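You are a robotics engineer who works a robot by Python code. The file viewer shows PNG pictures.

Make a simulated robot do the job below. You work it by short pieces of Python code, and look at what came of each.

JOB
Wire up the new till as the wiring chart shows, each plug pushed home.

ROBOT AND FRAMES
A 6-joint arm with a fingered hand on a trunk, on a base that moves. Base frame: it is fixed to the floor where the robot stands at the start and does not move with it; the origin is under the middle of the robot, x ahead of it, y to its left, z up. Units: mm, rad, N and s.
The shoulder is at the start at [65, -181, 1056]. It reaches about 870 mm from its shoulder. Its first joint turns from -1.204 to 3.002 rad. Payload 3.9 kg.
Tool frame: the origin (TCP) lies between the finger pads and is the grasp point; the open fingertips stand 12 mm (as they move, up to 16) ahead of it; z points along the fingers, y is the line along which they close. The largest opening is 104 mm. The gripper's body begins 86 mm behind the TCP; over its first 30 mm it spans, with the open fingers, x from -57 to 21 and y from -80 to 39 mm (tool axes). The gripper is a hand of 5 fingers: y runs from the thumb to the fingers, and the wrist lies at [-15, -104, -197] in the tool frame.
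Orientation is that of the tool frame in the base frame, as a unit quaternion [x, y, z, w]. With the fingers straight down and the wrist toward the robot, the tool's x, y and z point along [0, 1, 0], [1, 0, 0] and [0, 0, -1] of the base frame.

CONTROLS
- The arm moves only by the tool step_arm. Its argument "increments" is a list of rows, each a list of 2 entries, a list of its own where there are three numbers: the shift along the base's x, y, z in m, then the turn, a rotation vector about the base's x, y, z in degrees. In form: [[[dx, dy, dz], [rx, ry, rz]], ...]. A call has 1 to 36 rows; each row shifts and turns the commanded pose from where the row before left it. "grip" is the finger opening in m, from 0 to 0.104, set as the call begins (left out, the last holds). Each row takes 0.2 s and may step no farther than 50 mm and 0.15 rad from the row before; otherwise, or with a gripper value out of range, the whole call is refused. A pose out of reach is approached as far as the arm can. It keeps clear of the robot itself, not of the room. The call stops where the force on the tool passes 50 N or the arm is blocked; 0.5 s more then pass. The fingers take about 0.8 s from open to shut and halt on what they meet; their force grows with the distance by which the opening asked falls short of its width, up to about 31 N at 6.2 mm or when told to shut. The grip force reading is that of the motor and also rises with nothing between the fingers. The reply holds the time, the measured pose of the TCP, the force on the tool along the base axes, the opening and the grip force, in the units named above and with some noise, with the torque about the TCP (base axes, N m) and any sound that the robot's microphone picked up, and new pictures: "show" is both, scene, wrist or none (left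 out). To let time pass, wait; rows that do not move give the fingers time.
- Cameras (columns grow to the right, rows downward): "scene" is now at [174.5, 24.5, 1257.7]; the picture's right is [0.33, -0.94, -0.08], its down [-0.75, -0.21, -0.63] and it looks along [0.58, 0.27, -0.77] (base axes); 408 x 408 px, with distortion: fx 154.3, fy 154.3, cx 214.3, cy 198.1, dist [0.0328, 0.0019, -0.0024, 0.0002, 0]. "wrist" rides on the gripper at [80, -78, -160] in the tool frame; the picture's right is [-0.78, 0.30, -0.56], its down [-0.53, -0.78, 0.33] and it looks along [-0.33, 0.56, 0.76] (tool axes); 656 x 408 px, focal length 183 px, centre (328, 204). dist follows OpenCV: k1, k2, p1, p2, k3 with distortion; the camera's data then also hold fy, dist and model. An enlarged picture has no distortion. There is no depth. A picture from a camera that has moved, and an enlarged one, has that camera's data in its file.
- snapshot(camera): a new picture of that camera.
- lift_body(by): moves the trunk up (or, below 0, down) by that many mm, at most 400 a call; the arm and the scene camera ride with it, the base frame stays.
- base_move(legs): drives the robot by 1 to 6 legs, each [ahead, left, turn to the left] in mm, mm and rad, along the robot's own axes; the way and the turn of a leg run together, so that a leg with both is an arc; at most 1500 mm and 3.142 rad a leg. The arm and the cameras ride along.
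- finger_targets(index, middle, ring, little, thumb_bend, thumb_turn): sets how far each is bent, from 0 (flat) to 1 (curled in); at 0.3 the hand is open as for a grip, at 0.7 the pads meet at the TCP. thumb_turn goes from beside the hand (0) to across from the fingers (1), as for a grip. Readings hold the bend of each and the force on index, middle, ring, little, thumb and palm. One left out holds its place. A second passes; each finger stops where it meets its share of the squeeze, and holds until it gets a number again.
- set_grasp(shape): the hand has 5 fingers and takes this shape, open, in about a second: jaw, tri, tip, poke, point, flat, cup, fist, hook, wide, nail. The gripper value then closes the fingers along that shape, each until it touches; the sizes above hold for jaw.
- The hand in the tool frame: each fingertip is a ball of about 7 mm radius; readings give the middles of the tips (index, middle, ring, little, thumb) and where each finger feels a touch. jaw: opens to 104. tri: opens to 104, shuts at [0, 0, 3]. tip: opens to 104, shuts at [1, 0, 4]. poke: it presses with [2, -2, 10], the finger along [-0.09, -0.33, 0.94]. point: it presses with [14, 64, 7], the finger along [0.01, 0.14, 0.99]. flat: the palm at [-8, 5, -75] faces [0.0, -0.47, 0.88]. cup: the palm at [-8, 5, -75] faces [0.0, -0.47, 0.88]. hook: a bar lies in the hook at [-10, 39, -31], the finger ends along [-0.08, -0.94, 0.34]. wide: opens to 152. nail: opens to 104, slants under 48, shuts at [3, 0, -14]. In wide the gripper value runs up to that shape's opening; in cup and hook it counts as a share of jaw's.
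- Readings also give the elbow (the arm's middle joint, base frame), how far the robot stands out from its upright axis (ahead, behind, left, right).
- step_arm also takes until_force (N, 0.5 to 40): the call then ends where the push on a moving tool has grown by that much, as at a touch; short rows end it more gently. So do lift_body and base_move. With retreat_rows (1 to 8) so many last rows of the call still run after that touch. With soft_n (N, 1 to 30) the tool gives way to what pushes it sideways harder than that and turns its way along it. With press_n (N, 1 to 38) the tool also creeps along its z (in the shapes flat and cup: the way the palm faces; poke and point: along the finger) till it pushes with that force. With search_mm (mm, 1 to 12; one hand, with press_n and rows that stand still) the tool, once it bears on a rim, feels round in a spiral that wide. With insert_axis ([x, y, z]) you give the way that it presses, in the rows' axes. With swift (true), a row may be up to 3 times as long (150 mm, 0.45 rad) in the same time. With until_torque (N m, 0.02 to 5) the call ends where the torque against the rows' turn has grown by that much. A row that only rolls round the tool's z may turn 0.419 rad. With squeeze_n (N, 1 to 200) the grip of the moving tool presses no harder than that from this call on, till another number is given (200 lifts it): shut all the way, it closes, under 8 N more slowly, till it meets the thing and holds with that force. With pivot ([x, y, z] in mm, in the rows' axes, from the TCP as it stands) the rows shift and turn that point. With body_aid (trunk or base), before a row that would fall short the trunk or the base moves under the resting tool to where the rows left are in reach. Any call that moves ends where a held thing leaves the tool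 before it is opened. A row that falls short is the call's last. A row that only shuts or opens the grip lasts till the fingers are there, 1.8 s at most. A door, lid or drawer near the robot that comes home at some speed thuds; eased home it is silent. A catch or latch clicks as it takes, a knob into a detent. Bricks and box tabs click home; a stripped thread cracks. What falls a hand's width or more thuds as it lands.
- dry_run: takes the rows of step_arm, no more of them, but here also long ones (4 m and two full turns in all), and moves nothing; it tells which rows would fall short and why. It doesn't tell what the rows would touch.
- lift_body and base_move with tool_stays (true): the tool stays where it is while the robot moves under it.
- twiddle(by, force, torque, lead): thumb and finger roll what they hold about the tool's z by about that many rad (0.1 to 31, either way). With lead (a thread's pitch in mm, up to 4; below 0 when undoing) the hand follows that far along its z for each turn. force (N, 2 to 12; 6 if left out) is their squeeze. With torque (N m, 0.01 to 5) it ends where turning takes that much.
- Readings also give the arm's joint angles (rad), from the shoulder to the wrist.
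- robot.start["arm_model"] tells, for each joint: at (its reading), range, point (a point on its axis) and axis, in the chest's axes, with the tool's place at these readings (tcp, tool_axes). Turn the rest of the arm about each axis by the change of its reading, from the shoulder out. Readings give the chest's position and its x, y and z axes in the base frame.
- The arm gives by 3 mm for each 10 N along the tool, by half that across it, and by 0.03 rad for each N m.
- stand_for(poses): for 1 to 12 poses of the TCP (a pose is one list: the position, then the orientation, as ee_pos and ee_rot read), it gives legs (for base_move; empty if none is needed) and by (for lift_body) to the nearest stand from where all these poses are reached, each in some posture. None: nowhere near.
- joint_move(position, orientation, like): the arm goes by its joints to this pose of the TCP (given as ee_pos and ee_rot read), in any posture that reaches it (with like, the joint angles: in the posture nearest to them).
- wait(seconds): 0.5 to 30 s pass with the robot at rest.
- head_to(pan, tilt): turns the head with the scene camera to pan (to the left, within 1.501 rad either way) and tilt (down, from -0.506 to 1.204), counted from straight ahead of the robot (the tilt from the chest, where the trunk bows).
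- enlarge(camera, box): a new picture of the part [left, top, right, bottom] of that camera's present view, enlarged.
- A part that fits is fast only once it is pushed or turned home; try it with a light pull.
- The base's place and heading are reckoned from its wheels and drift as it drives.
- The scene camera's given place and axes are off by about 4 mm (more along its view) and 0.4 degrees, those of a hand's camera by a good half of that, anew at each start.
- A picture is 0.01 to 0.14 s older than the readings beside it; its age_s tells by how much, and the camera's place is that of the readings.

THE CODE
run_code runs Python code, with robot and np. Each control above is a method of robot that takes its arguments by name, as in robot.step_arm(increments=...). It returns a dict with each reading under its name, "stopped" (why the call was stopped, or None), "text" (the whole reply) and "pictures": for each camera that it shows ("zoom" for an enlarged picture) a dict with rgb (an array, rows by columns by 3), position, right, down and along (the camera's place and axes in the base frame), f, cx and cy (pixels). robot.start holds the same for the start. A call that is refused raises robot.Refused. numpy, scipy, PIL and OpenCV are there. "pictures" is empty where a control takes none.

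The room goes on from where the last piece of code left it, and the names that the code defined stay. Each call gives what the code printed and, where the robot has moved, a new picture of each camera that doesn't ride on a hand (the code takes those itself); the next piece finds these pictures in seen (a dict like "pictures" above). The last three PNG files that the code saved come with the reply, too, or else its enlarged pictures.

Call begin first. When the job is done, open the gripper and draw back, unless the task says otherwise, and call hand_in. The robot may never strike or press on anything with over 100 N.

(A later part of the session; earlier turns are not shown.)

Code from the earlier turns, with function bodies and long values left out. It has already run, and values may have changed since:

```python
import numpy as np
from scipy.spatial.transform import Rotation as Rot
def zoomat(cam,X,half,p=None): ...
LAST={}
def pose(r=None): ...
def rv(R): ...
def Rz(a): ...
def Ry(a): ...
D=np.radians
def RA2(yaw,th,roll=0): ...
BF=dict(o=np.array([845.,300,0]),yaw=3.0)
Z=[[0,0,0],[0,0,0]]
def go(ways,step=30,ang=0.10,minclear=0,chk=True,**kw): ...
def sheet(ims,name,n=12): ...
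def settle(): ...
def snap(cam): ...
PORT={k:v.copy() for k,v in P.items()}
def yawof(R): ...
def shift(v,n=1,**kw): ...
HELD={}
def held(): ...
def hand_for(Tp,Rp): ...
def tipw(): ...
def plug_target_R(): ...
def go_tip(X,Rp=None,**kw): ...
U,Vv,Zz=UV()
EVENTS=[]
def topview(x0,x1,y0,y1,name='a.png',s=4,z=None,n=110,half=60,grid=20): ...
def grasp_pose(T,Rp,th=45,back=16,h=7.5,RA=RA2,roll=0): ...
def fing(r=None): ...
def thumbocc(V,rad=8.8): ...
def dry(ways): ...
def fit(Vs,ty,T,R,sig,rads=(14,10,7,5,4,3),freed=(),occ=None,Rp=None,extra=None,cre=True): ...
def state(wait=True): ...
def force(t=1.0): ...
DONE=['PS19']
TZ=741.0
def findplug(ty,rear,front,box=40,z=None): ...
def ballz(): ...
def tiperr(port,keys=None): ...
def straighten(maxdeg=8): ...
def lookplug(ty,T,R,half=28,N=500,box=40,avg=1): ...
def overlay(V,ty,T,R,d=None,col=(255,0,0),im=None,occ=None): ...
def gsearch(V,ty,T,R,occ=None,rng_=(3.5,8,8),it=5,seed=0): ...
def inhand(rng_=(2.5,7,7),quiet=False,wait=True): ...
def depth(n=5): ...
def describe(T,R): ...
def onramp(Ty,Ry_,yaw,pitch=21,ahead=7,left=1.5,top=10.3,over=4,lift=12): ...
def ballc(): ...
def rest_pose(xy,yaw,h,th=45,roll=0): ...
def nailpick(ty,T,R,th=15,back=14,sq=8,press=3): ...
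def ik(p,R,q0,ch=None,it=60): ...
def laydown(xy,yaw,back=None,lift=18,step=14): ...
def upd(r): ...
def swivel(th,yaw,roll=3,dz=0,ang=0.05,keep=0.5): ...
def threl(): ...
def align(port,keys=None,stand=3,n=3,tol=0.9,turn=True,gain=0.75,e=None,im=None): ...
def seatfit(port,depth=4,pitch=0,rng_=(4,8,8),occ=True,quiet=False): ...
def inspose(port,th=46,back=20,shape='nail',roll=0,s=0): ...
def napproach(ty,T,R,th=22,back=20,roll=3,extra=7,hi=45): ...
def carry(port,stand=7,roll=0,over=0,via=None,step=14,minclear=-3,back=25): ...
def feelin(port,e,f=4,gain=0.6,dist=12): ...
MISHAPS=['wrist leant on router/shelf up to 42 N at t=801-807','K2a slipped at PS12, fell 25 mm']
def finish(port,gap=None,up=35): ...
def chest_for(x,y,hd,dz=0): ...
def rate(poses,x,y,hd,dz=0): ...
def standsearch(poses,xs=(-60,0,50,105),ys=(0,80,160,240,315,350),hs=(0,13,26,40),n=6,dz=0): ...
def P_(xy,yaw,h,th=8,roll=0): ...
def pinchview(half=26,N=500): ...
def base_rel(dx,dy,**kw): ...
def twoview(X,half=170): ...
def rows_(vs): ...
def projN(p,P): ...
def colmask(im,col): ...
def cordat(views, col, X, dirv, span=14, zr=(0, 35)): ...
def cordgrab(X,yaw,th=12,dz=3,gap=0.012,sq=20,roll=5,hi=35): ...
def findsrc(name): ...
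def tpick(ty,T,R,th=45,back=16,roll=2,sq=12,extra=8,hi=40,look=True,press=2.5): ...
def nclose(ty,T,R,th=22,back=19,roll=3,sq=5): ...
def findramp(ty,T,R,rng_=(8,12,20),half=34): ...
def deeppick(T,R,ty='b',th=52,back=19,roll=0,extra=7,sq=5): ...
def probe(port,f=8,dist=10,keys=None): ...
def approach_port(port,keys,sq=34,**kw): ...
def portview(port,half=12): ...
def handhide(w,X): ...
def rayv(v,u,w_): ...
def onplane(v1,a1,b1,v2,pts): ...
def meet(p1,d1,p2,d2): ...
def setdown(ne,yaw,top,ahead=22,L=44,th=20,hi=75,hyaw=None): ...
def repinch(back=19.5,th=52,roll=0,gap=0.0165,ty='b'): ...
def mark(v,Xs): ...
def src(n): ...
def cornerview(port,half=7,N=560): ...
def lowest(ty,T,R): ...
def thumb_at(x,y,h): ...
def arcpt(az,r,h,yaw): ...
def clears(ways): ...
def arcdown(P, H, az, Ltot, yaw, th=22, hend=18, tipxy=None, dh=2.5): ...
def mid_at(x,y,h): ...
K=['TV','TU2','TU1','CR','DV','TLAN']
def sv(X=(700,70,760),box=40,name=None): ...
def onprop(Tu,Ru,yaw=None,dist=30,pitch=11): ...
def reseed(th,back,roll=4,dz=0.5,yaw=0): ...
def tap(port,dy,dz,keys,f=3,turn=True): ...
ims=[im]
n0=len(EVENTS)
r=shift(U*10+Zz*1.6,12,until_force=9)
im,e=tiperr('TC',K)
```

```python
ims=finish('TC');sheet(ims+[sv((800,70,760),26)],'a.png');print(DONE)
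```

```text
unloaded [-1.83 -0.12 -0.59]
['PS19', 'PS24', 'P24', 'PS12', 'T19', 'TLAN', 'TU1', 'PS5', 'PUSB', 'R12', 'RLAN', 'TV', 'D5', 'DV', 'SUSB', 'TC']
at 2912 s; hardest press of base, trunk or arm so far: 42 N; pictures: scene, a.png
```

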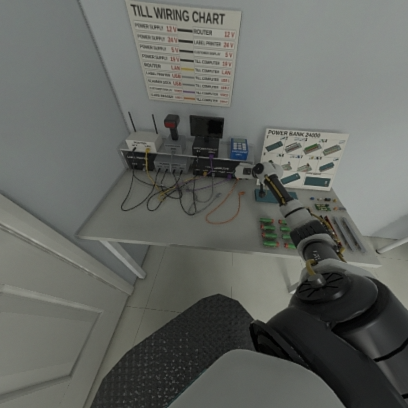

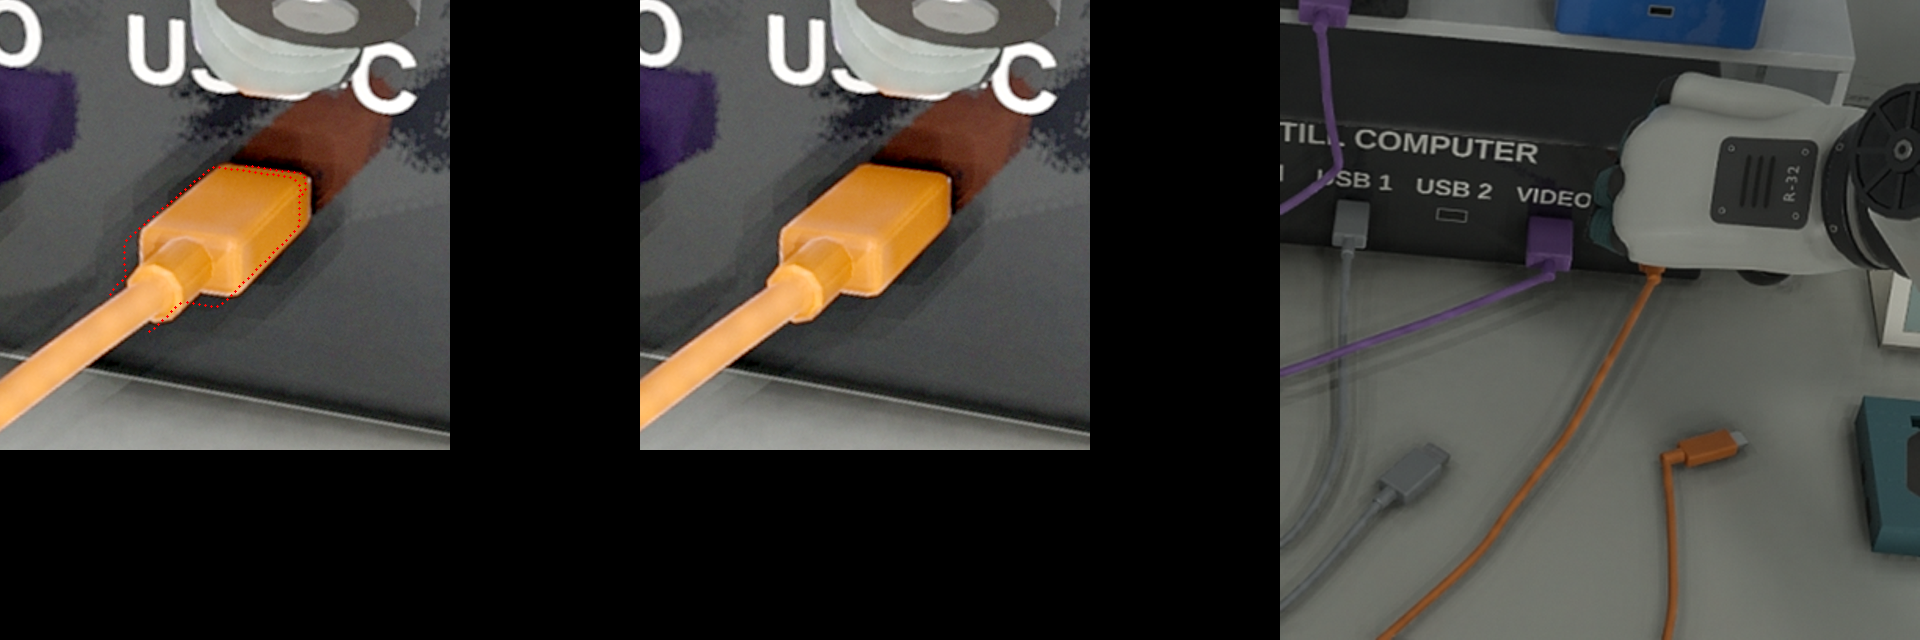

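```python
shift([-30,0,25],3)
upd(robot.set_grasp(shape='nail'));upd(robot.step_arm(increments=[Z],grip=0.02))
ways=[P_((750,40),-30,90,th=30,roll=4),P_((735,25),-62,60,th=22,roll=4)];print(clears(ways))
go(ways,step=22,minclear=5);settle();_=state()
ps=topview(660,840,-70,170,'a.png',s=4)
```

```text
{'table': (54.5, 'hand8'), 'bank': (53.5, 'hand8')}
at 2921 s; hardest press of base, trunk or arm so far: 42 N; pictures: scene, a.png
```

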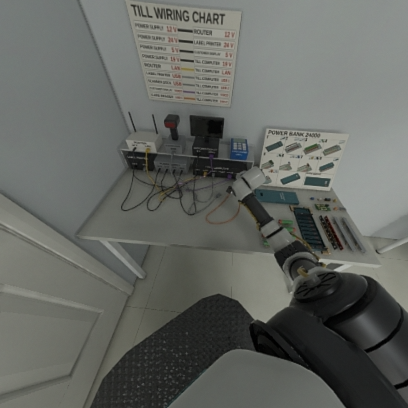

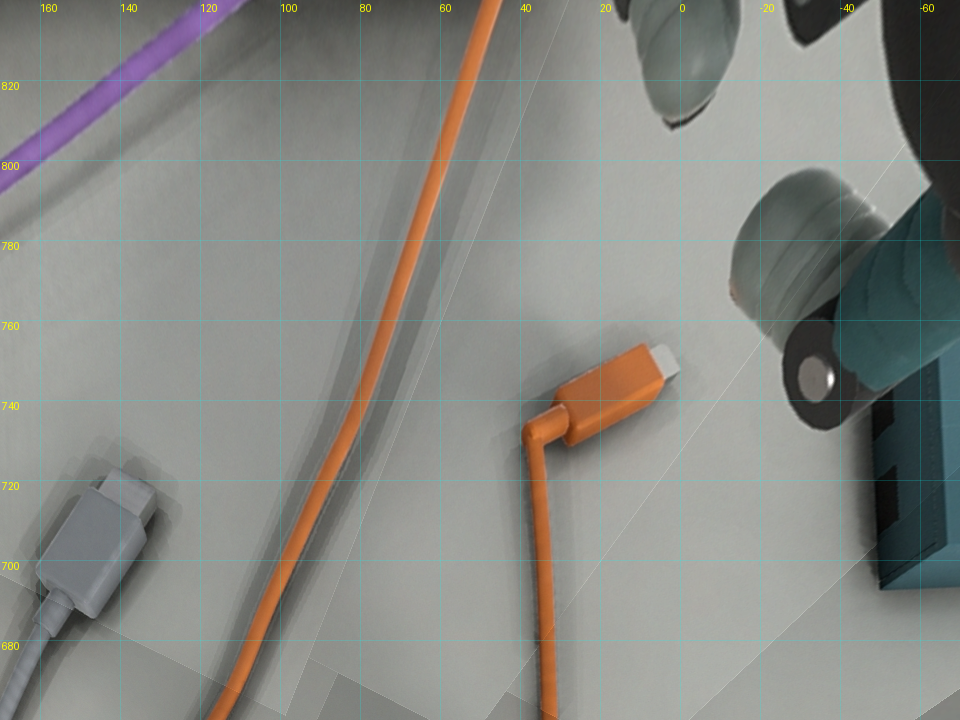

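```python
Tb,Rb,imb=findplug('c',(736,29),(748,6))
Tu,Ru,imu=findplug('u',(692,155),(713,141))
pg,Rg=grasp_pose(Tb,Rb,22,13,7.5,RA2,4);print(clears([(pg+[-8,0,45],Rg),(pg,Rg)]))
Tb,Rb,im0=napproach('c',Tb,Rb,th=22,back=13,roll=4,extra=7)
im=nclose('c',Tb,Rb,th=22,back=13,roll=4,sq=6)
shift([0,0,8],4);fing();im2,V=inhand(rng_=(2.5,7,7))
sheet([imu,im0,im2],'a.png');print(ballz(),threl())
```

```text
plug [750.25   5.98 743.81] yaw -60.4 [ 1.15  1.26 -0.26 -0.    0.02  0.04]
plug [713.52 140.7  745.23] yaw -33.2 [ 0.42 -0.14  0.25  0.    0.    0.01]
{'table': (2.0, 'hand8'), 'bank': (33.0, 'hand8'), 'batt': (57.2, 'fore')}
check: clear (-0.0, 'hand8', 'table') margin 0.90 q6 0.97 q [ 0.33  0.56  0.    1.41  0.12 -0.97  0.06]
refit [ 1.91  0.65 -0.37 -0.01 -0.   -0.01]
plug [751.61   4.57 743.43] ypr [-60.83   1.17  -0.67] axis height front/mid/rear [2.4, 2.7, 3.0]
before descent [-15.81  -2.34   9.28]
  >> 2927.2 stopped in row 8: the force on the tool changed by as much as was asked; the commanded pos {}
at touch [-12.29  -1.06   6.03]
t 2929.6 gap 7.9 gf 5.7 ff [5.2, 0.1, 0.1, 0.1, 7.1, 0.0] tips [[3.4, 9.9, -13.4], [2.1, -12.9, -15.0]] touch [1.9, 4.4, -10.5] [2.0, -7.8, -9.5]
ball z [6.8, 7.1] [-12.81  -2.1    4.22]
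in hand: score 0.83 pinch [-12.17  -0.11   4.63] ypr [-60.61   1.12   0.93] moved [-0.7  0.2  0.   0.5  1.8]
t 2931.1 gap 7.4 gf 3.1 ff [2.2, 0.0, 0.1, 0.0, 2.2, 0.0] tips [[2.9, 10.6, -14.1], [2.8, -12.6, -15.2]] touch [4.6, 5.0, -11.8] [2.9, -6.8, -11.8]
in hand: score 0.83 pinch [-11.79   0.08   5.15] ypr [-61.31  -1.68  -0.98] moved [-0.1  1.1 -2.2 -0.2 -2.4]
[12.5, 11.8] 20.096307774839293
at 2932 s; hardest press of base, trunk or arm so far: 42 N; pictures: scene, a.png
```

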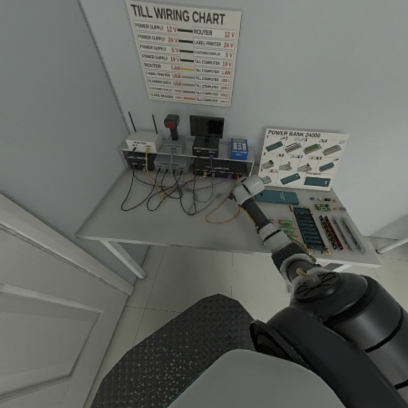

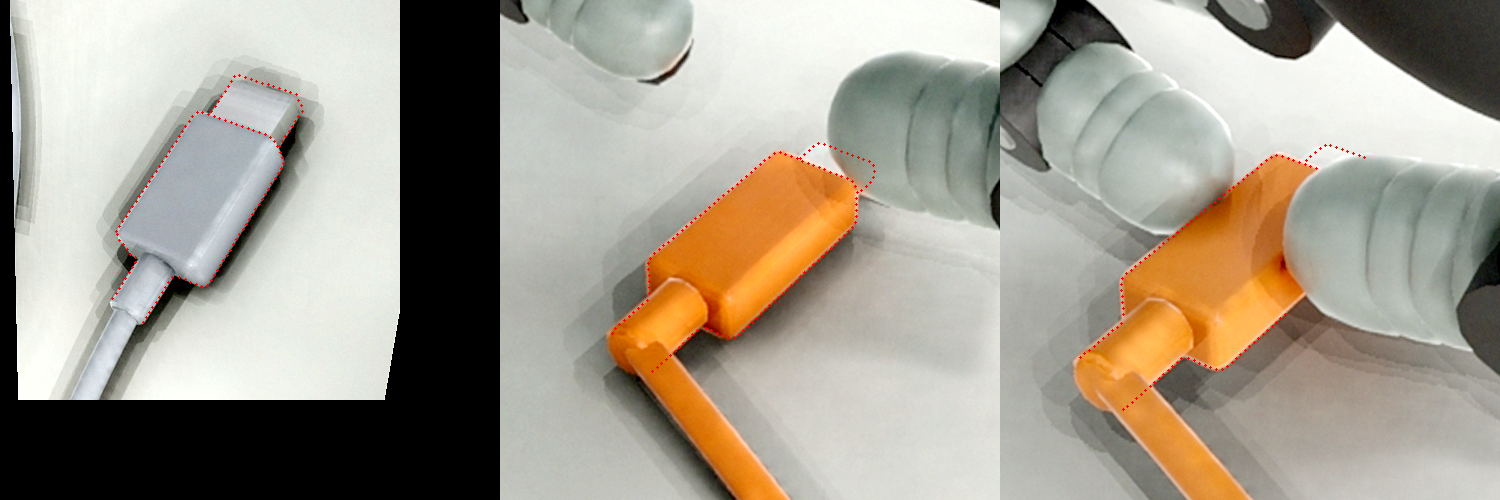

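```python
upd(robot.step_arm(increments=[Z]*2,grip=0.0,squeeze_n=9))
Tp,Rp=onprop(Tu,Ru,yaw=-28,pitch=6);pn,Rn=hand_for(Tp,Rp);p0,R0=pose()
ways=[(p0+[0,0,32],R0),(pn+[0,0,36],Rn),(pn+[0,0,14],Rn)];print(dry(ways+[(pn,Rn)]).split('\n')[0],clears(ways+[(pn,Rn)]))
go(ways,step=8,ang=0.08,minclear=-3,until_force=3);settle();_=state();fing()
im,V=inhand(rng_=(3,8,8))
Tu,Ru,imu=findplug('u',(Tu-Ru[:,0]*25.6)[:2],Tu[:2])
sheet([im,imu,sv((660,110,750),34)],'a.png');print(held()[0])
```

```text
every row is in reach {'table': (3.5, 'hand8')}
t 2941.0 gap 7.1 gf 4.2 ff [3.1, 0.1, 0.0, 0.0, 3.0, 0.1] tips [[3.2, 10.1, -13.4], [2.1, -13.0, -14.9]] touch [2.3, 4.9, -10.8] [1.5, -6.3, -10.9]
in hand: score 0.84 pinch [-11.34  -0.11   4.82] ypr [-27.57   4.85  -0.2 ] moved [ 0.3  0.5 -1.2  0.3 -0.7]
plug [714.67 140.55 745.4 ] yaw -33.2 [1.04 0.5  0.45 0.01 0.   0.  ]
[739.45 126.31 760.01]
at 2942 s; hardest press of base, trunk or arm so far: 42 N; pictures: scene, a.png
```

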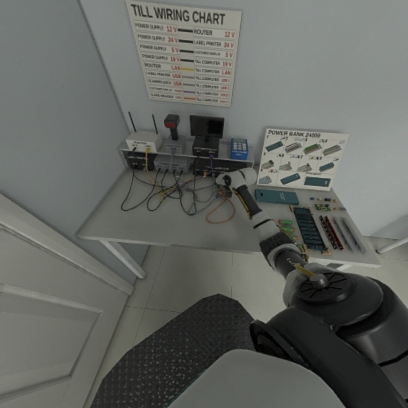

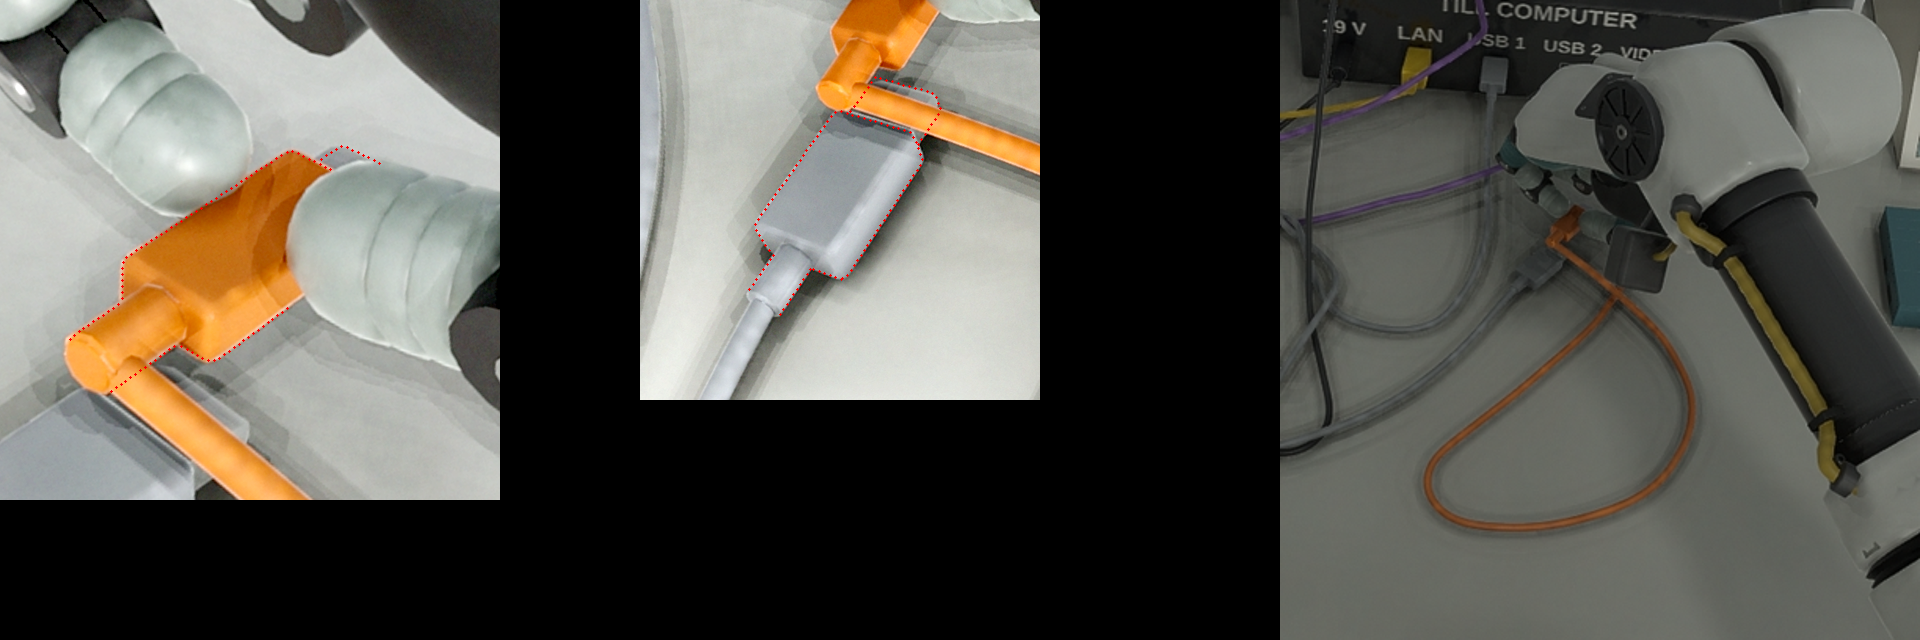

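```python
shift([0.8,-0.3,-14.5],14,until_force=1.5);_=state();fing();im,V=inhand(rng_=(3,10,8));T,R=held();describe(T,R);print(ballz())
upd(robot.step_arm(increments=[Z]*3,grip=0.021));shift([0,0,16],4,hold=1);_=state()
V=lookplug('c',T,R);oc=thumbocc(V);T0,R0,sc,b=gsearch(V,'c',T,R,oc,(3,6,6));print(sc,b)
T,R,_,x=fit(V,'c',T0,R0,[1,1,.3,.03,.03,.03],occ=oc);describe(T,R)
sheet([im,overlay(V,'c',T,R),pinchview(50)],'a.png')
```

```text
t 2945.4 gap 7.2 gf 6.0 ff [5.0, 0.0, 0.0, 0.0, 4.9, 0.0] tips [[4.4, 10.5, -13.9], [2.1, -13.0, -14.9]] touch [2.4, 5.3, -9.9] [2.5, -6.9, -9.9]
in hand: score 0.83 pinch [-12.79  -0.29   5.15] ypr [-26.45  15.76  -1.38] moved [ 0.2 -1.7 10.4  1.8 -1.7]
plug [740.46 127.28 743.64] ypr [-26.45  15.76  -1.38] axis height front/mid/rear [2.6, 6.7, 9.6]
[11.3, 10.8]
0.6152823802643194 [ 1.12 -2.91  2.22  3.48 -1.03]
plug [743.51 127.79 744.64] ypr [-23.63  17.71  -2.44] axis height front/mid/rear [3.6, 8.2, 11.5]
at 2949 s; hardest press of base, trunk or arm so far: 42 N; pictures: scene, a.png
```

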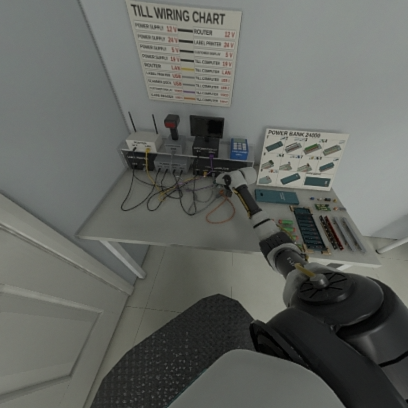

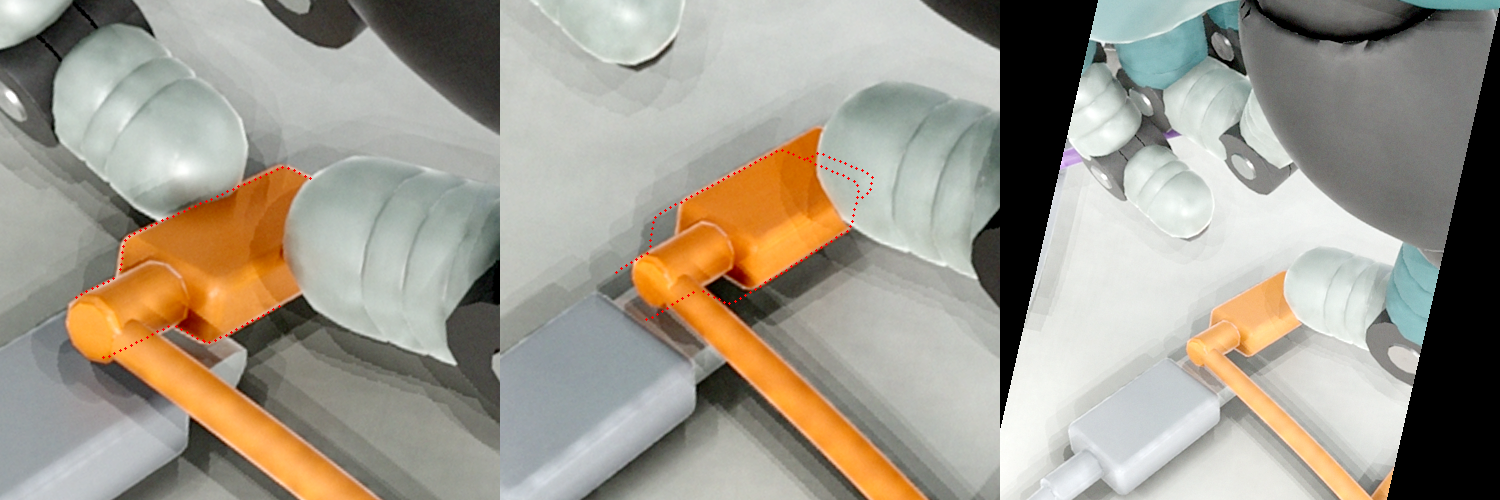

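```python
shift([0,0,28],3);upd(robot.set_grasp(shape='tip'));upd(robot.step_arm(increments=[Z],grip=0.02));_=state()
src('findramp')
T=T+R[:,0]*5;T[2]=TZ+3.6;R=Rz(D(yawof(R)))@Ry(D(11))
V=lookplug('c',T,R);oc=thumbocc(V);T0,R0,sc,b=gsearch(V,'c',T,R,oc,(5,6,6));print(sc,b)
d=T0-V['position'];d/=np.linalg.norm(d);T0=T0+d*(TZ+3.4-T0[2])/d[2]
T,R,_,x=fit(V,'c',T0,R0,[1,1,.3,.03,.03,.03],occ=oc);describe(T,R)
sheet([overlay(V,'c',T,R),V['rgb']],'a.png')
```

```text
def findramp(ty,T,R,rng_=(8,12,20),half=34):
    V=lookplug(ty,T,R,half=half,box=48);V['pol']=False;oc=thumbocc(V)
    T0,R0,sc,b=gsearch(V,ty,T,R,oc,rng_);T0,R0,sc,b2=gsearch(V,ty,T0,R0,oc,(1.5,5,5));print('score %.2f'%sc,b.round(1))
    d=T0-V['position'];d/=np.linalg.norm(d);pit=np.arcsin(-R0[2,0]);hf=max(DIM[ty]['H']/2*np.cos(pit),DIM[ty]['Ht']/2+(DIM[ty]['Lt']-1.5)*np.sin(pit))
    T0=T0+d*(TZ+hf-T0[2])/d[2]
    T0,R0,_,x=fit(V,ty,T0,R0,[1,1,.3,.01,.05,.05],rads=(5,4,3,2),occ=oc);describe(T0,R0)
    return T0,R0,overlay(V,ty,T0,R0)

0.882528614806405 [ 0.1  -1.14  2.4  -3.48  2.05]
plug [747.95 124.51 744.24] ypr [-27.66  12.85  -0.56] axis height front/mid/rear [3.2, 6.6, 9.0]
at 2954 s; hardest press of base, trunk or arm so far: 42 N; pictures: scene, a.png
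```

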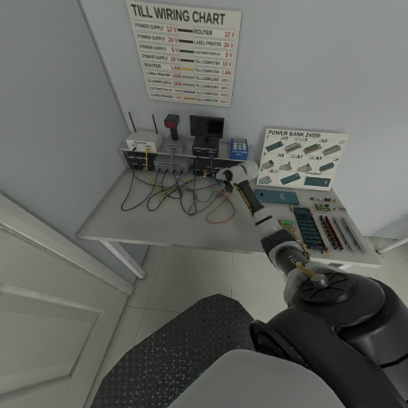

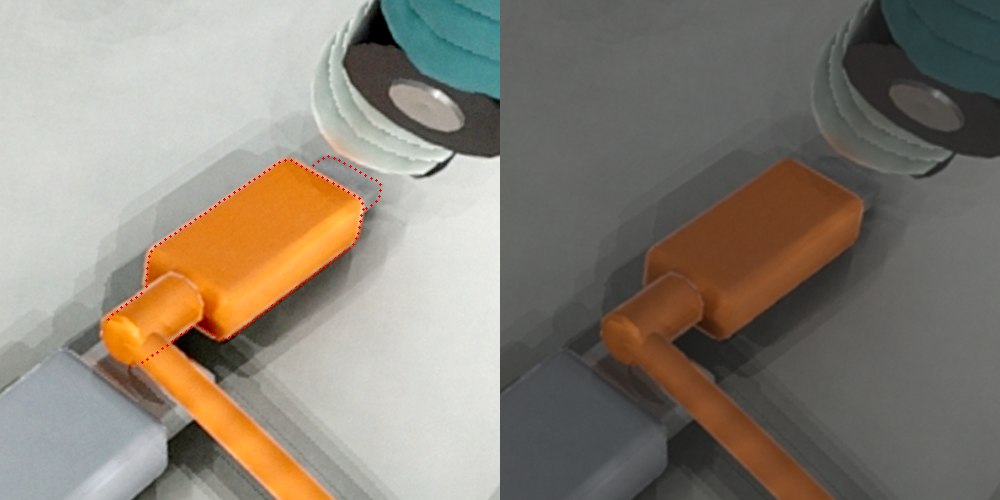

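```python
im0=tpick('c',T,R,th=47,back=17,roll=4,sq=6,extra=8,press=4.0)
d=depth(2);im1,V=inhand(rng_=(2.5,4,4));print(threl())
sheet([im0,im1,pinchview(35)],'a.png')
```

```text
plug [748.34 125.29 744.57] ypr [-27.58  12.24  -1.05] axis height front/mid/rear [3.6, 6.7, 9.0]
  >> 2959.3 stopped in row 7: the force on the tool changed by as much as was asked; the commanded pos {}
t 2960.9 gap 9.6 gf 2.7 ff [2.6, 0.0, 0.0, 0.1, 3.6, 0.0] tips [[1.4, 9.6, 4.2], [-1.2, -13.5, 2.5]] touch [0.6, 4.8, 4.2] [-0.1, -10.6, 6.3]
balls [7.0, 8.3]
touch [[0.8, 3.8, 4.6], [-0.0, -10.2, 6.2]] depth [0.   3.43] mean 1.71 gf 2.3
in hand: score 0.79 pinch [-14.58  -0.07   1.41] ypr [-24.35  11.56  -6.88] moved [ 0.5  0.7 -1.1  2.1 -5.9]
46.534296206147
at 2962 s; hardest press of base, trunk or arm so far: 42 N; pictures: scene, a.png
```

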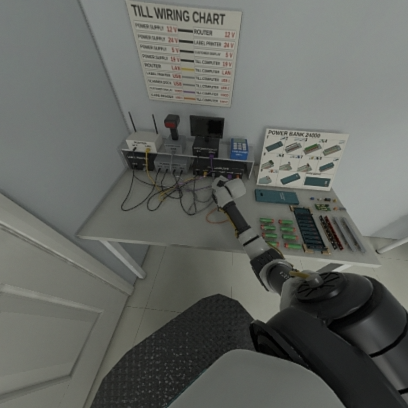

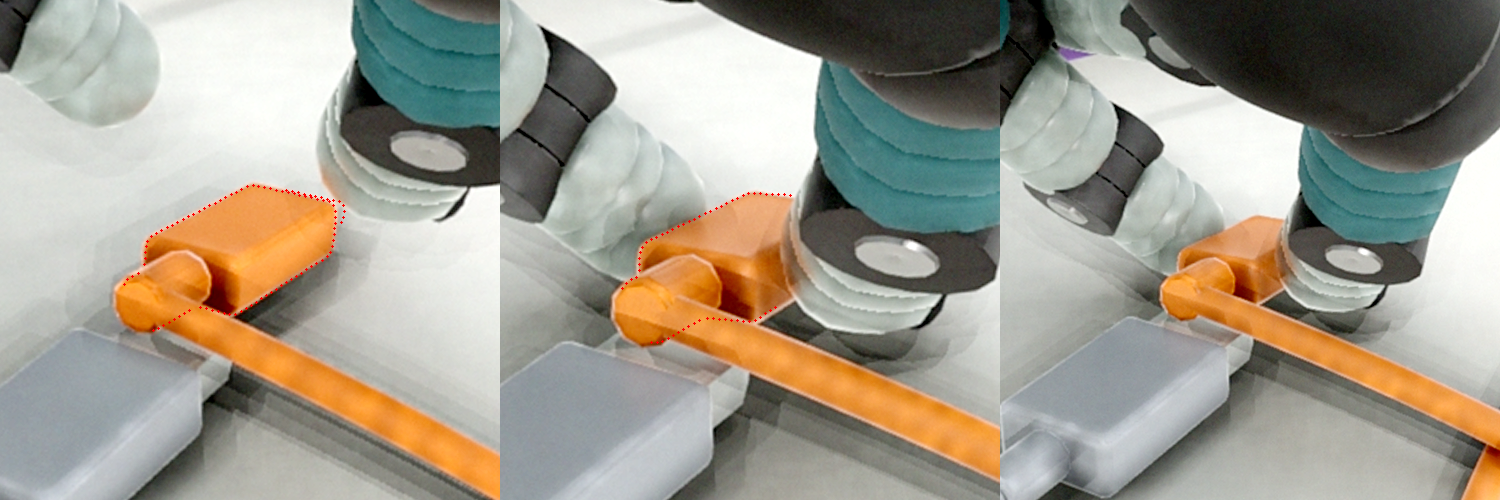

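```python
upd(robot.step_arm(increments=[Z]*3,grip=0.0,squeeze_n=10));fing()
shift([0,0,8],4);upd(robot.step_arm(increments=[Z]*3,grip=0.0,squeeze_n=15));d=depth(2)
im1,V=inhand(rng_=(2,4,4));print(threl());fing()
sheet([im1,pinchview(35)],'a.png')
```

```text
t 2963.1 gap 7.9 gf 4.3 ff [4.4, 0.1, 0.0, 0.1, 6.1, 0.0] tips [[1.4, 9.6, 4.2], [-0.3, -12.7, 2.5]] touch [1.9, 5.4, 3.3] [1.3, -9.9, 5.1]
touch [[1.2, 5.4, 4.0], [0.4, -6.8, 3.0]] depth [-1.    1.96] mean 0.48 gf 7.0
in hand: score 0.81 pinch [-13.28  -0.02   1.43] ypr [-29.29  10.6   -7.58] moved [-0.9  0.2  0.3 -3.9  2.2]
45.13370530547382
t 2966.5 gap 5.9 gf 7.0 ff [6.6, 0.0, 0.0, 0.0, 6.5, 0.1] tips [[0.5, 9.5, 5.2], [-1.1, -13.5, 2.6]] touch [1.0, 4.2, 4.1] [-0.8, -6.9, 3.1]
at 2966 s; hardest press of base, trunk or arm so far: 42 N; pictures: scene, a.png
```

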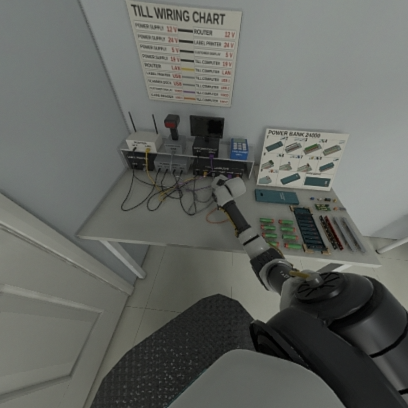

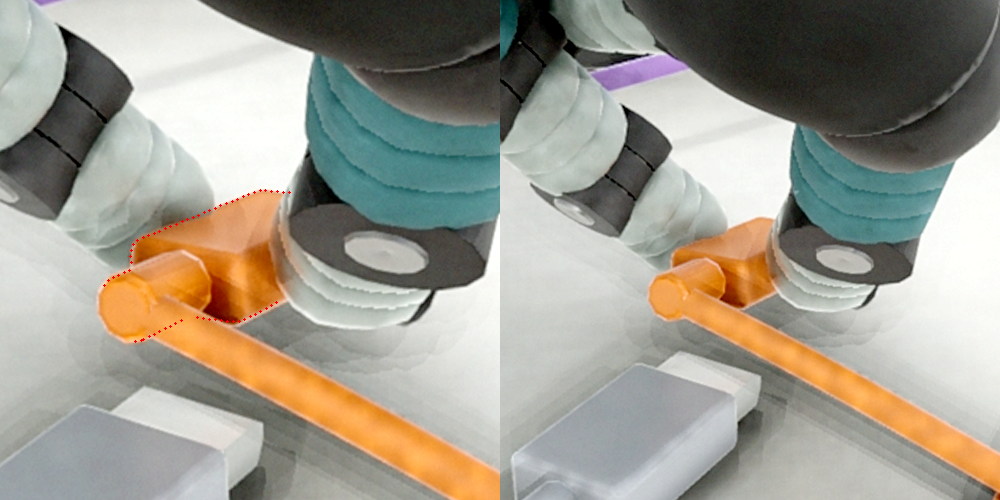

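```python
ims=[]
for sq in (22,30):
    upd(robot.step_arm(increments=[Z]*3,grip=0.0,squeeze_n=sq));d=depth(2)
    im1,V=inhand(rng_=(2,4,4));print(threl());fing();ims.append(im1)
    if LAST['gripper_force']>13 or HELD['pinch'][2]>2.2: break
sheet(ims,'a.png')
```

```text
touch [[1.2, 4.4, 4.2], [0.0, -8.1, 2.4]] depth [-0.58  1.56] mean 0.49 gf 10.3
in hand: score 0.76 pinch [-14.61   0.29   1.95] ypr [-26.77  11.35  -6.25] moved [0.8 0.1 0.3 2.4 0.5]
46.0510678661153
t 2968.6 gap 5.2 gf 9.7 ff [9.9, 0.0, 0.1, 0.1, 9.9, 0.1] tips [[0.8, 9.5, 4.2], [-1.0, -12.8, 2.7]] touch [1.3, 3.8, 4.0] [0.6, -7.2, 3.3]
touch [[0.4, 5.1, 4.3], [0.0, -6.9, 3.2]] depth [-1.14  1.8 ] mean 0.33 gf 13.3
in hand: score 0.73 pinch [-14.08  -0.02   1.51] ypr [-28.26  11.2   -7.04] moved [-1.   0.1 -0.1 -0.9 -1.2]
45.79707439139039
t 2970.8 gap 5.1 gf 14.1 ff [12.8, 0.0, 0.1, 0.1, 12.9, 0.1] tips [[0.8, 9.5, 4.2], [-0.4, -12.6, 3.2]] touch [1.1, 4.8, 3.4] [0.0, -7.4, 2.8]
at 2971 s; hardest press of base, trunk or arm so far: 42 N; pictures: scene, a.png
```

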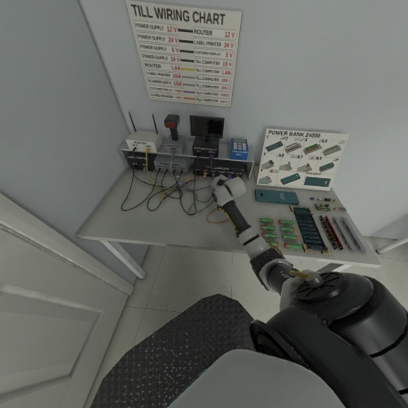

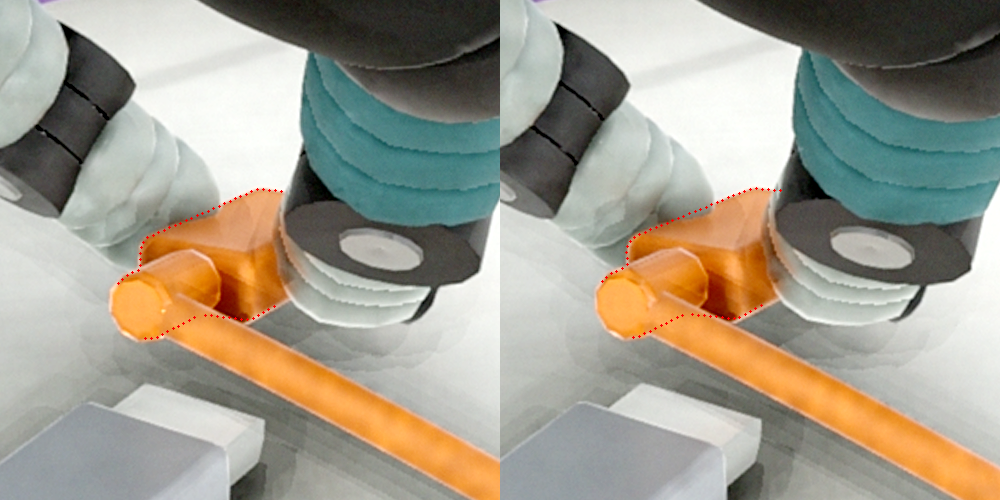

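```python
pn,Rn=hand_for(PORT['CR']-U*(6.5+40),plug_target_R());pf,Rf=hand_for(PORT['CR'],plug_target_R());p0,R0=pose()
Rm_=Rot.from_rotvec(rv(Rn@R0.T)*0.6).as_matrix()@R0
ways=[(p0+[0,0,25],R0),((p0+pn)/2+[-5,-15,5],Rm_),(pn,Rn)];print(dry(ways+[(pf,Rf)]).split('\n')[0],clears(ways),clears(ways+[(pf,Rf)]))
go(ways[:2],step=10,ang=0.08,minclear=0,until_force=4);settle();im,V=inhand();fing()
if HELD['score']>0.6 and HELD['pinch'][2]<3:
    go(ways[2:],step=10,ang=0.08,minclear=5,until_force=4);settle();im2,V=inhand();fing();print(threl())
    sheet([im,im2],'a.png')
```

```text
every row is in reach {} {'lower': (36.9, 'hand8'), 'shelf': (33.4, 'hand8'), 'upper': (15.9, 'hand12'), 'board': (32.3, 'hand9')}
in hand: score 0.79 pinch [-13.91   0.16   2.24] ypr [-9.76  4.09  0.54] moved [ 0.1  0.2 -0.4  0.7  1.4]
t 2976.4 gap 5.1 gf 12.9 ff [12.9, 0.0, 0.1, 0.0, 12.9, 0.1] tips [[0.8, 9.5, 4.2], [-1.5, -12.0, 2.9]] touch [1.1, 5.4, 4.4] [-0.2, -7.1, 3.1]
  >> 2981.4 stopped in row 1: the held thing left the tool; the commanded pose is now the measured one {'heard': 'thud'}
in hand: score 0.19 pinch [-19.22  -0.84   7.48] ypr [ 1.3  -3.68  1.15] moved [ 2.2 -0.4 -2.3 -0.6 -1.2]
t 2981.9 gap 0.0 gf 30.8 ff [0.0, 0.0, 0.0, 0.0, 0.0, 0.1] tips [[4.5, -16.6, -6.3], [-6.2, 9.2, -5.2]] touch None None
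41.97258033276278
at 2982 s; hardest press of base, trunk or arm so far: 42 N; pictures: scene, a.png
```

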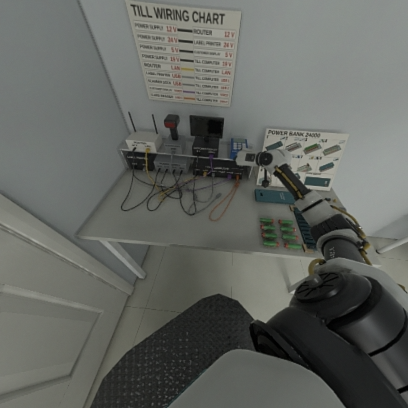

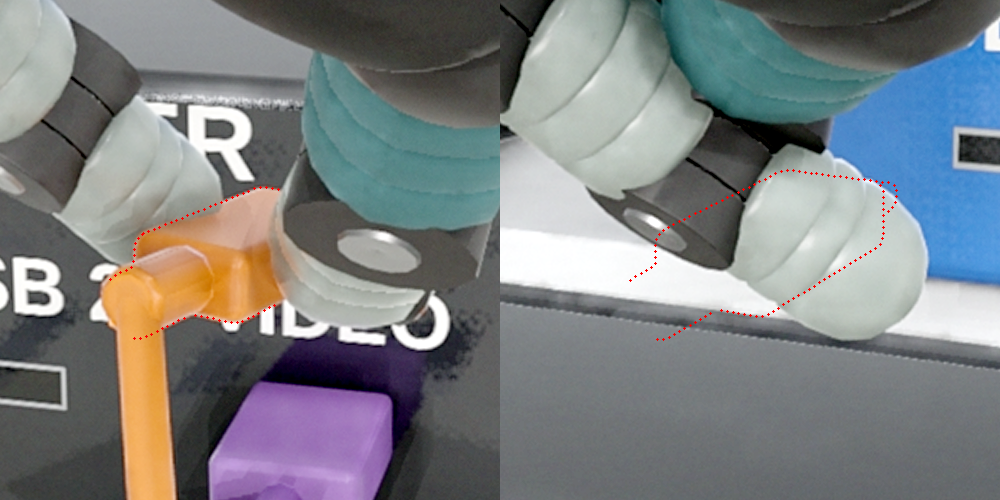

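```python
MISHAPS.append('t=2981 second orange plug slipped from the pinch on the way to the card reader and fell ~15 cm onto the bench (thud)')
upd(robot.step_arm(increments=[Z]*2,grip=0.02,squeeze_n=10))
go([P_((760,70),-15,120,th=30,roll=4)],step=20,minclear=5);settle();_=state()
ps=topview(640,870,-70,170,'a.png',s=4);sv((740,60,750),40,'b.png');
```

```text
at 2986 s; hardest press of base, trunk or arm so far: 42 N; pictures: scene, a.png, b.png
```

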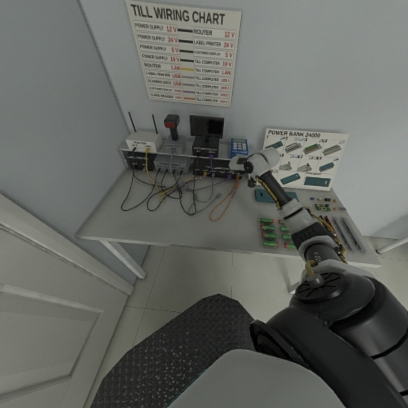

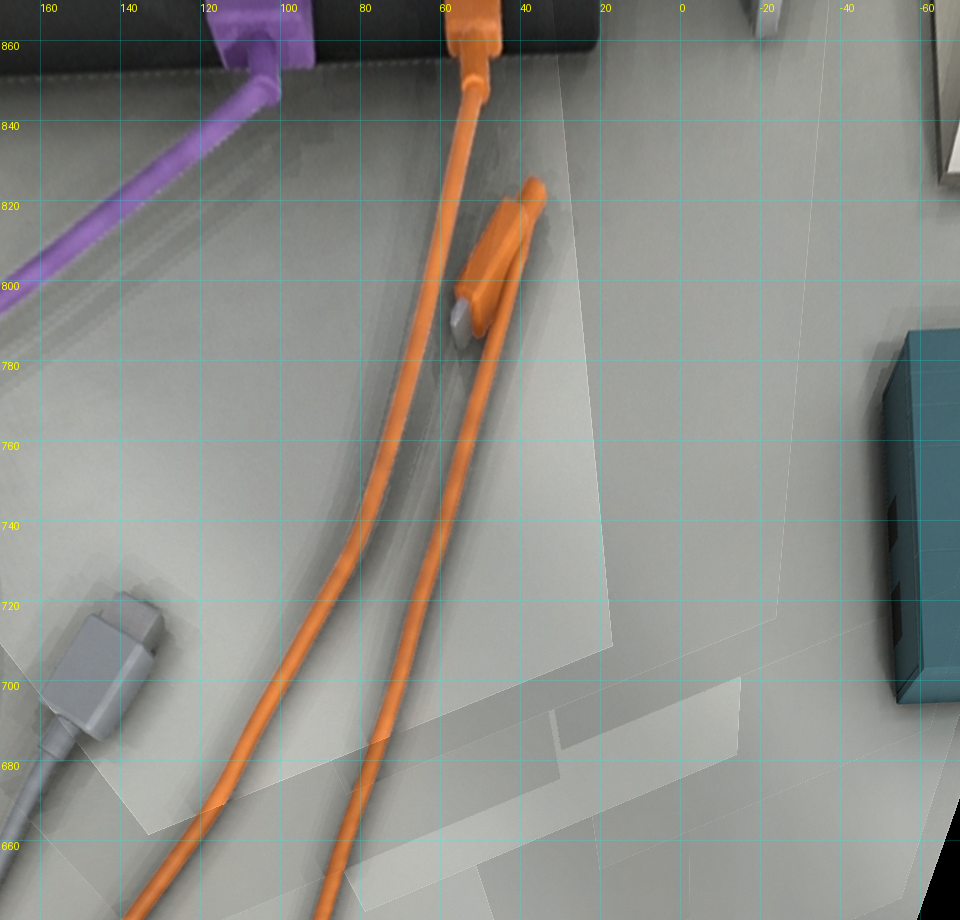

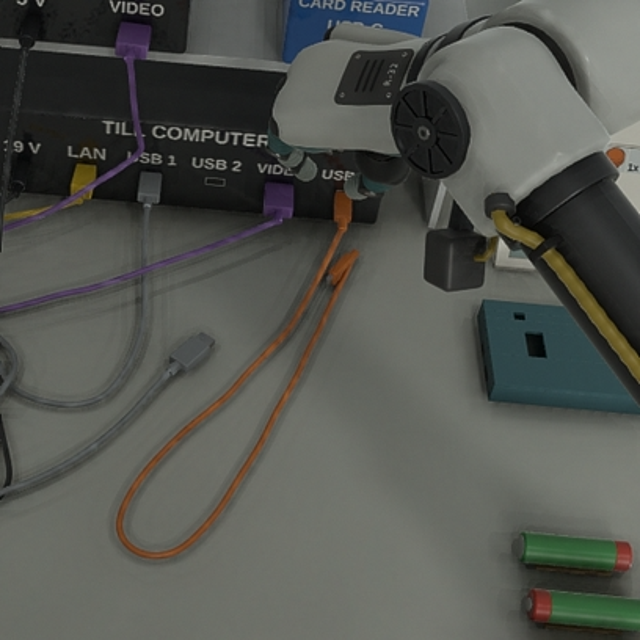

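```python
S=snap('scene');vs=[zoomat('wrist',[750,56,745],30),zoomat('scene',[750,56,745],10,S)]
src('colmask')
pa,Ra_=rest_pose((750,55),-16,7.5,th=20,roll=4);print(clears([(pa+[0,0,35],Ra_),(pa,Ra_)]))
im=cordgrab(np.array([750,55,TZ+2]),-16,th=20,gap=0.011,sq=20,roll=4)
sheet([im],'a.png')
```

```text
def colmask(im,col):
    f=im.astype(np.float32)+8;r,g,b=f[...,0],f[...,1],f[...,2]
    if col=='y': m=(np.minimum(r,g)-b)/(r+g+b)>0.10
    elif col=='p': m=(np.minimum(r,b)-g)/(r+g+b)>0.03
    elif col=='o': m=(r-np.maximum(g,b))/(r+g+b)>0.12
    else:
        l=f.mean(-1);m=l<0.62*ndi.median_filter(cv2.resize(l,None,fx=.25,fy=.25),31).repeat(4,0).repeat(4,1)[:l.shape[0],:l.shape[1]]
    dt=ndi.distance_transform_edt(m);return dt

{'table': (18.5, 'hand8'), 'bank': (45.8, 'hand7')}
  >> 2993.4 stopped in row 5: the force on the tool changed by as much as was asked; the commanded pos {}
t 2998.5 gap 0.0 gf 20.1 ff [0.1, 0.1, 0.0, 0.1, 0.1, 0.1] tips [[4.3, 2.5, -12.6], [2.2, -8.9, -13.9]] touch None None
at 2998 s; hardest press of base, trunk or arm so far: 42 N; pictures: scene, a.png
```

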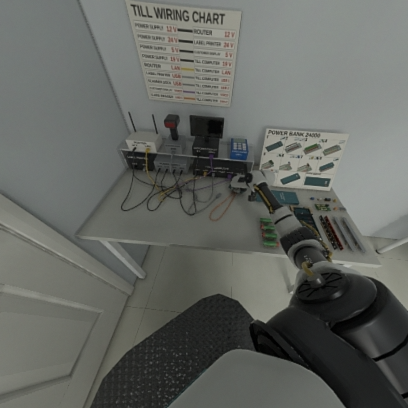

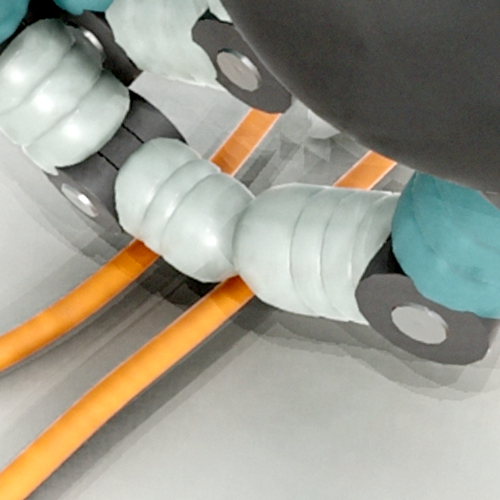

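```python
go([P_((745,48),-16,25,th=20,roll=4),P_((725,28),-16,45,th=20,roll=4)],step=6,minclear=3,until_force=2.5);_=state();fing()
sheet([pinchview(50),sv((760,50,760),26)],'a.png')
```

```text
t 3001.4 gap 0.0 gf 19.7 ff [0.0, 0.0, 0.0, 0.1, 0.1, 0.0] tips [[4.3, 2.5, -12.6], [2.2, -8.9, -13.9]] touch None None
at 3001 s; hardest press of base, trunk or arm so far: 42 N; pictures: scene, a.png
```

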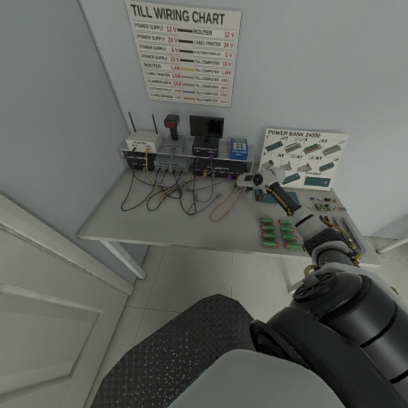

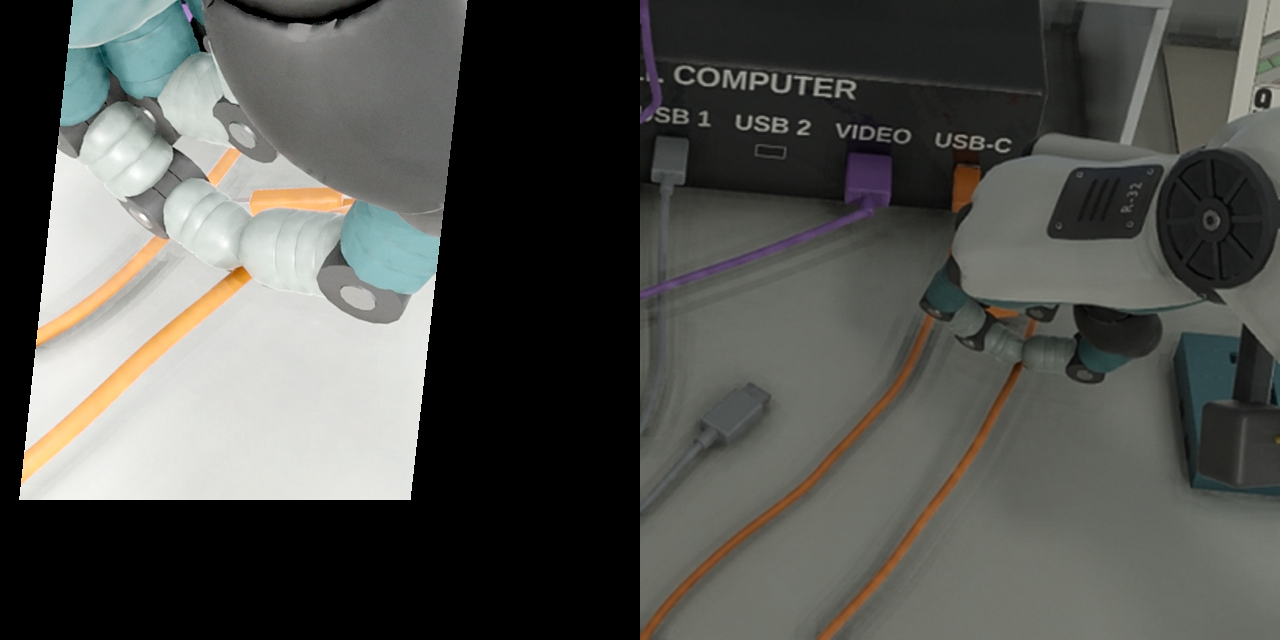

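```python
ways=[P_((690,28),-16,35,th=20,roll=4),P_((650,42),-16,25,th=20,roll=4)];print(dry(ways).split('\n')[0],clears(ways))
go(ways,step=6,minclear=3,until_force=2.5);_=state();fing()
sheet([pinchview(60),sv((720,50,760),30)],'a.png')
```

```text
every row is in reach {'table': (19.4, 'hand8'), 'bank': (55.7, 'hand8'), 'batt': (55.3, 'hand7')}
t 3006.1 gap 0.0 gf 20.1 ff [0.1, 0.1, 0.0, 0.1, 0.0, 0.0] tips [[4.3, 2.5, -12.6], [2.2, -8.9, -13.9]] touch None None
at 3006 s; hardest press of base, trunk or arm so far: 42 N; pictures: scene, a.png
```

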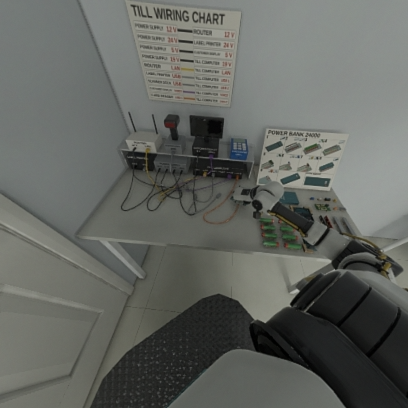

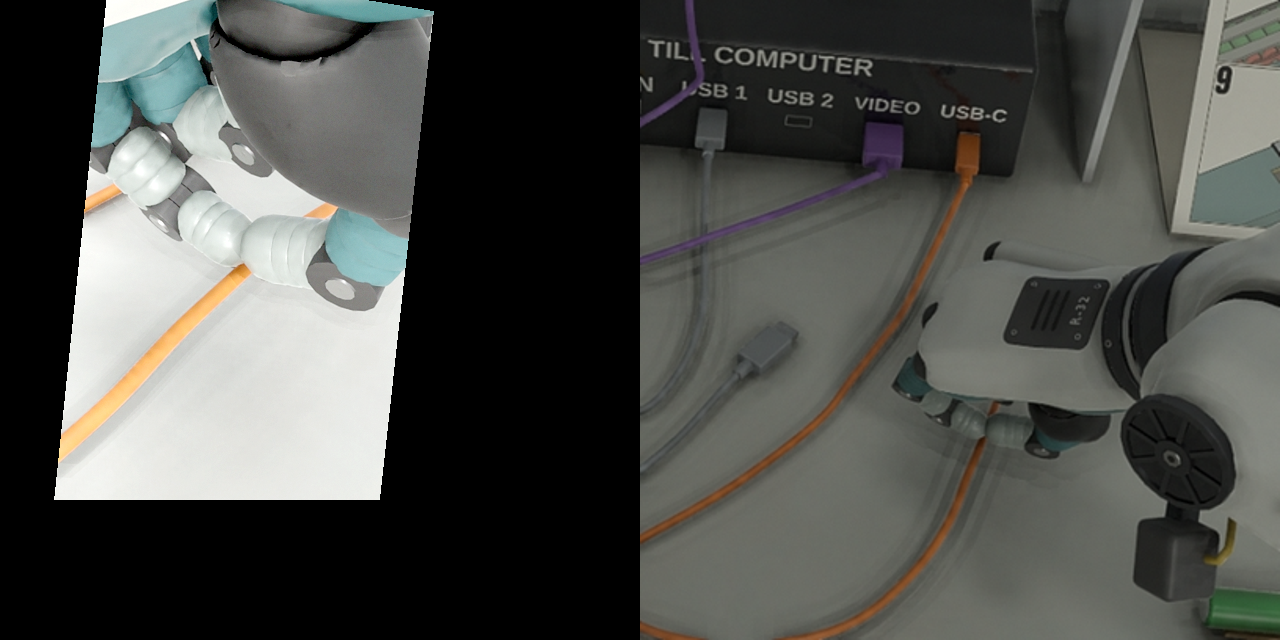

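```python
go([P_((645,45),-16,11,th=20,roll=4)],step=5,minclear=0,until_force=2)
upd(robot.step_arm(increments=[Z]*3,grip=0.016));shift([0,0,35],4)
go([P_((730,50),-20,90,th=25,roll=4)],step=22,minclear=5);settle();_=state()
ps=topview(640,820,-50,170,'a.png',s=4);sv((660,80,750),40,'b.png');
```

```text
at 3013 s; hardest press of base, trunk or arm so far: 42 N; pictures: scene, a.png, b.png
```

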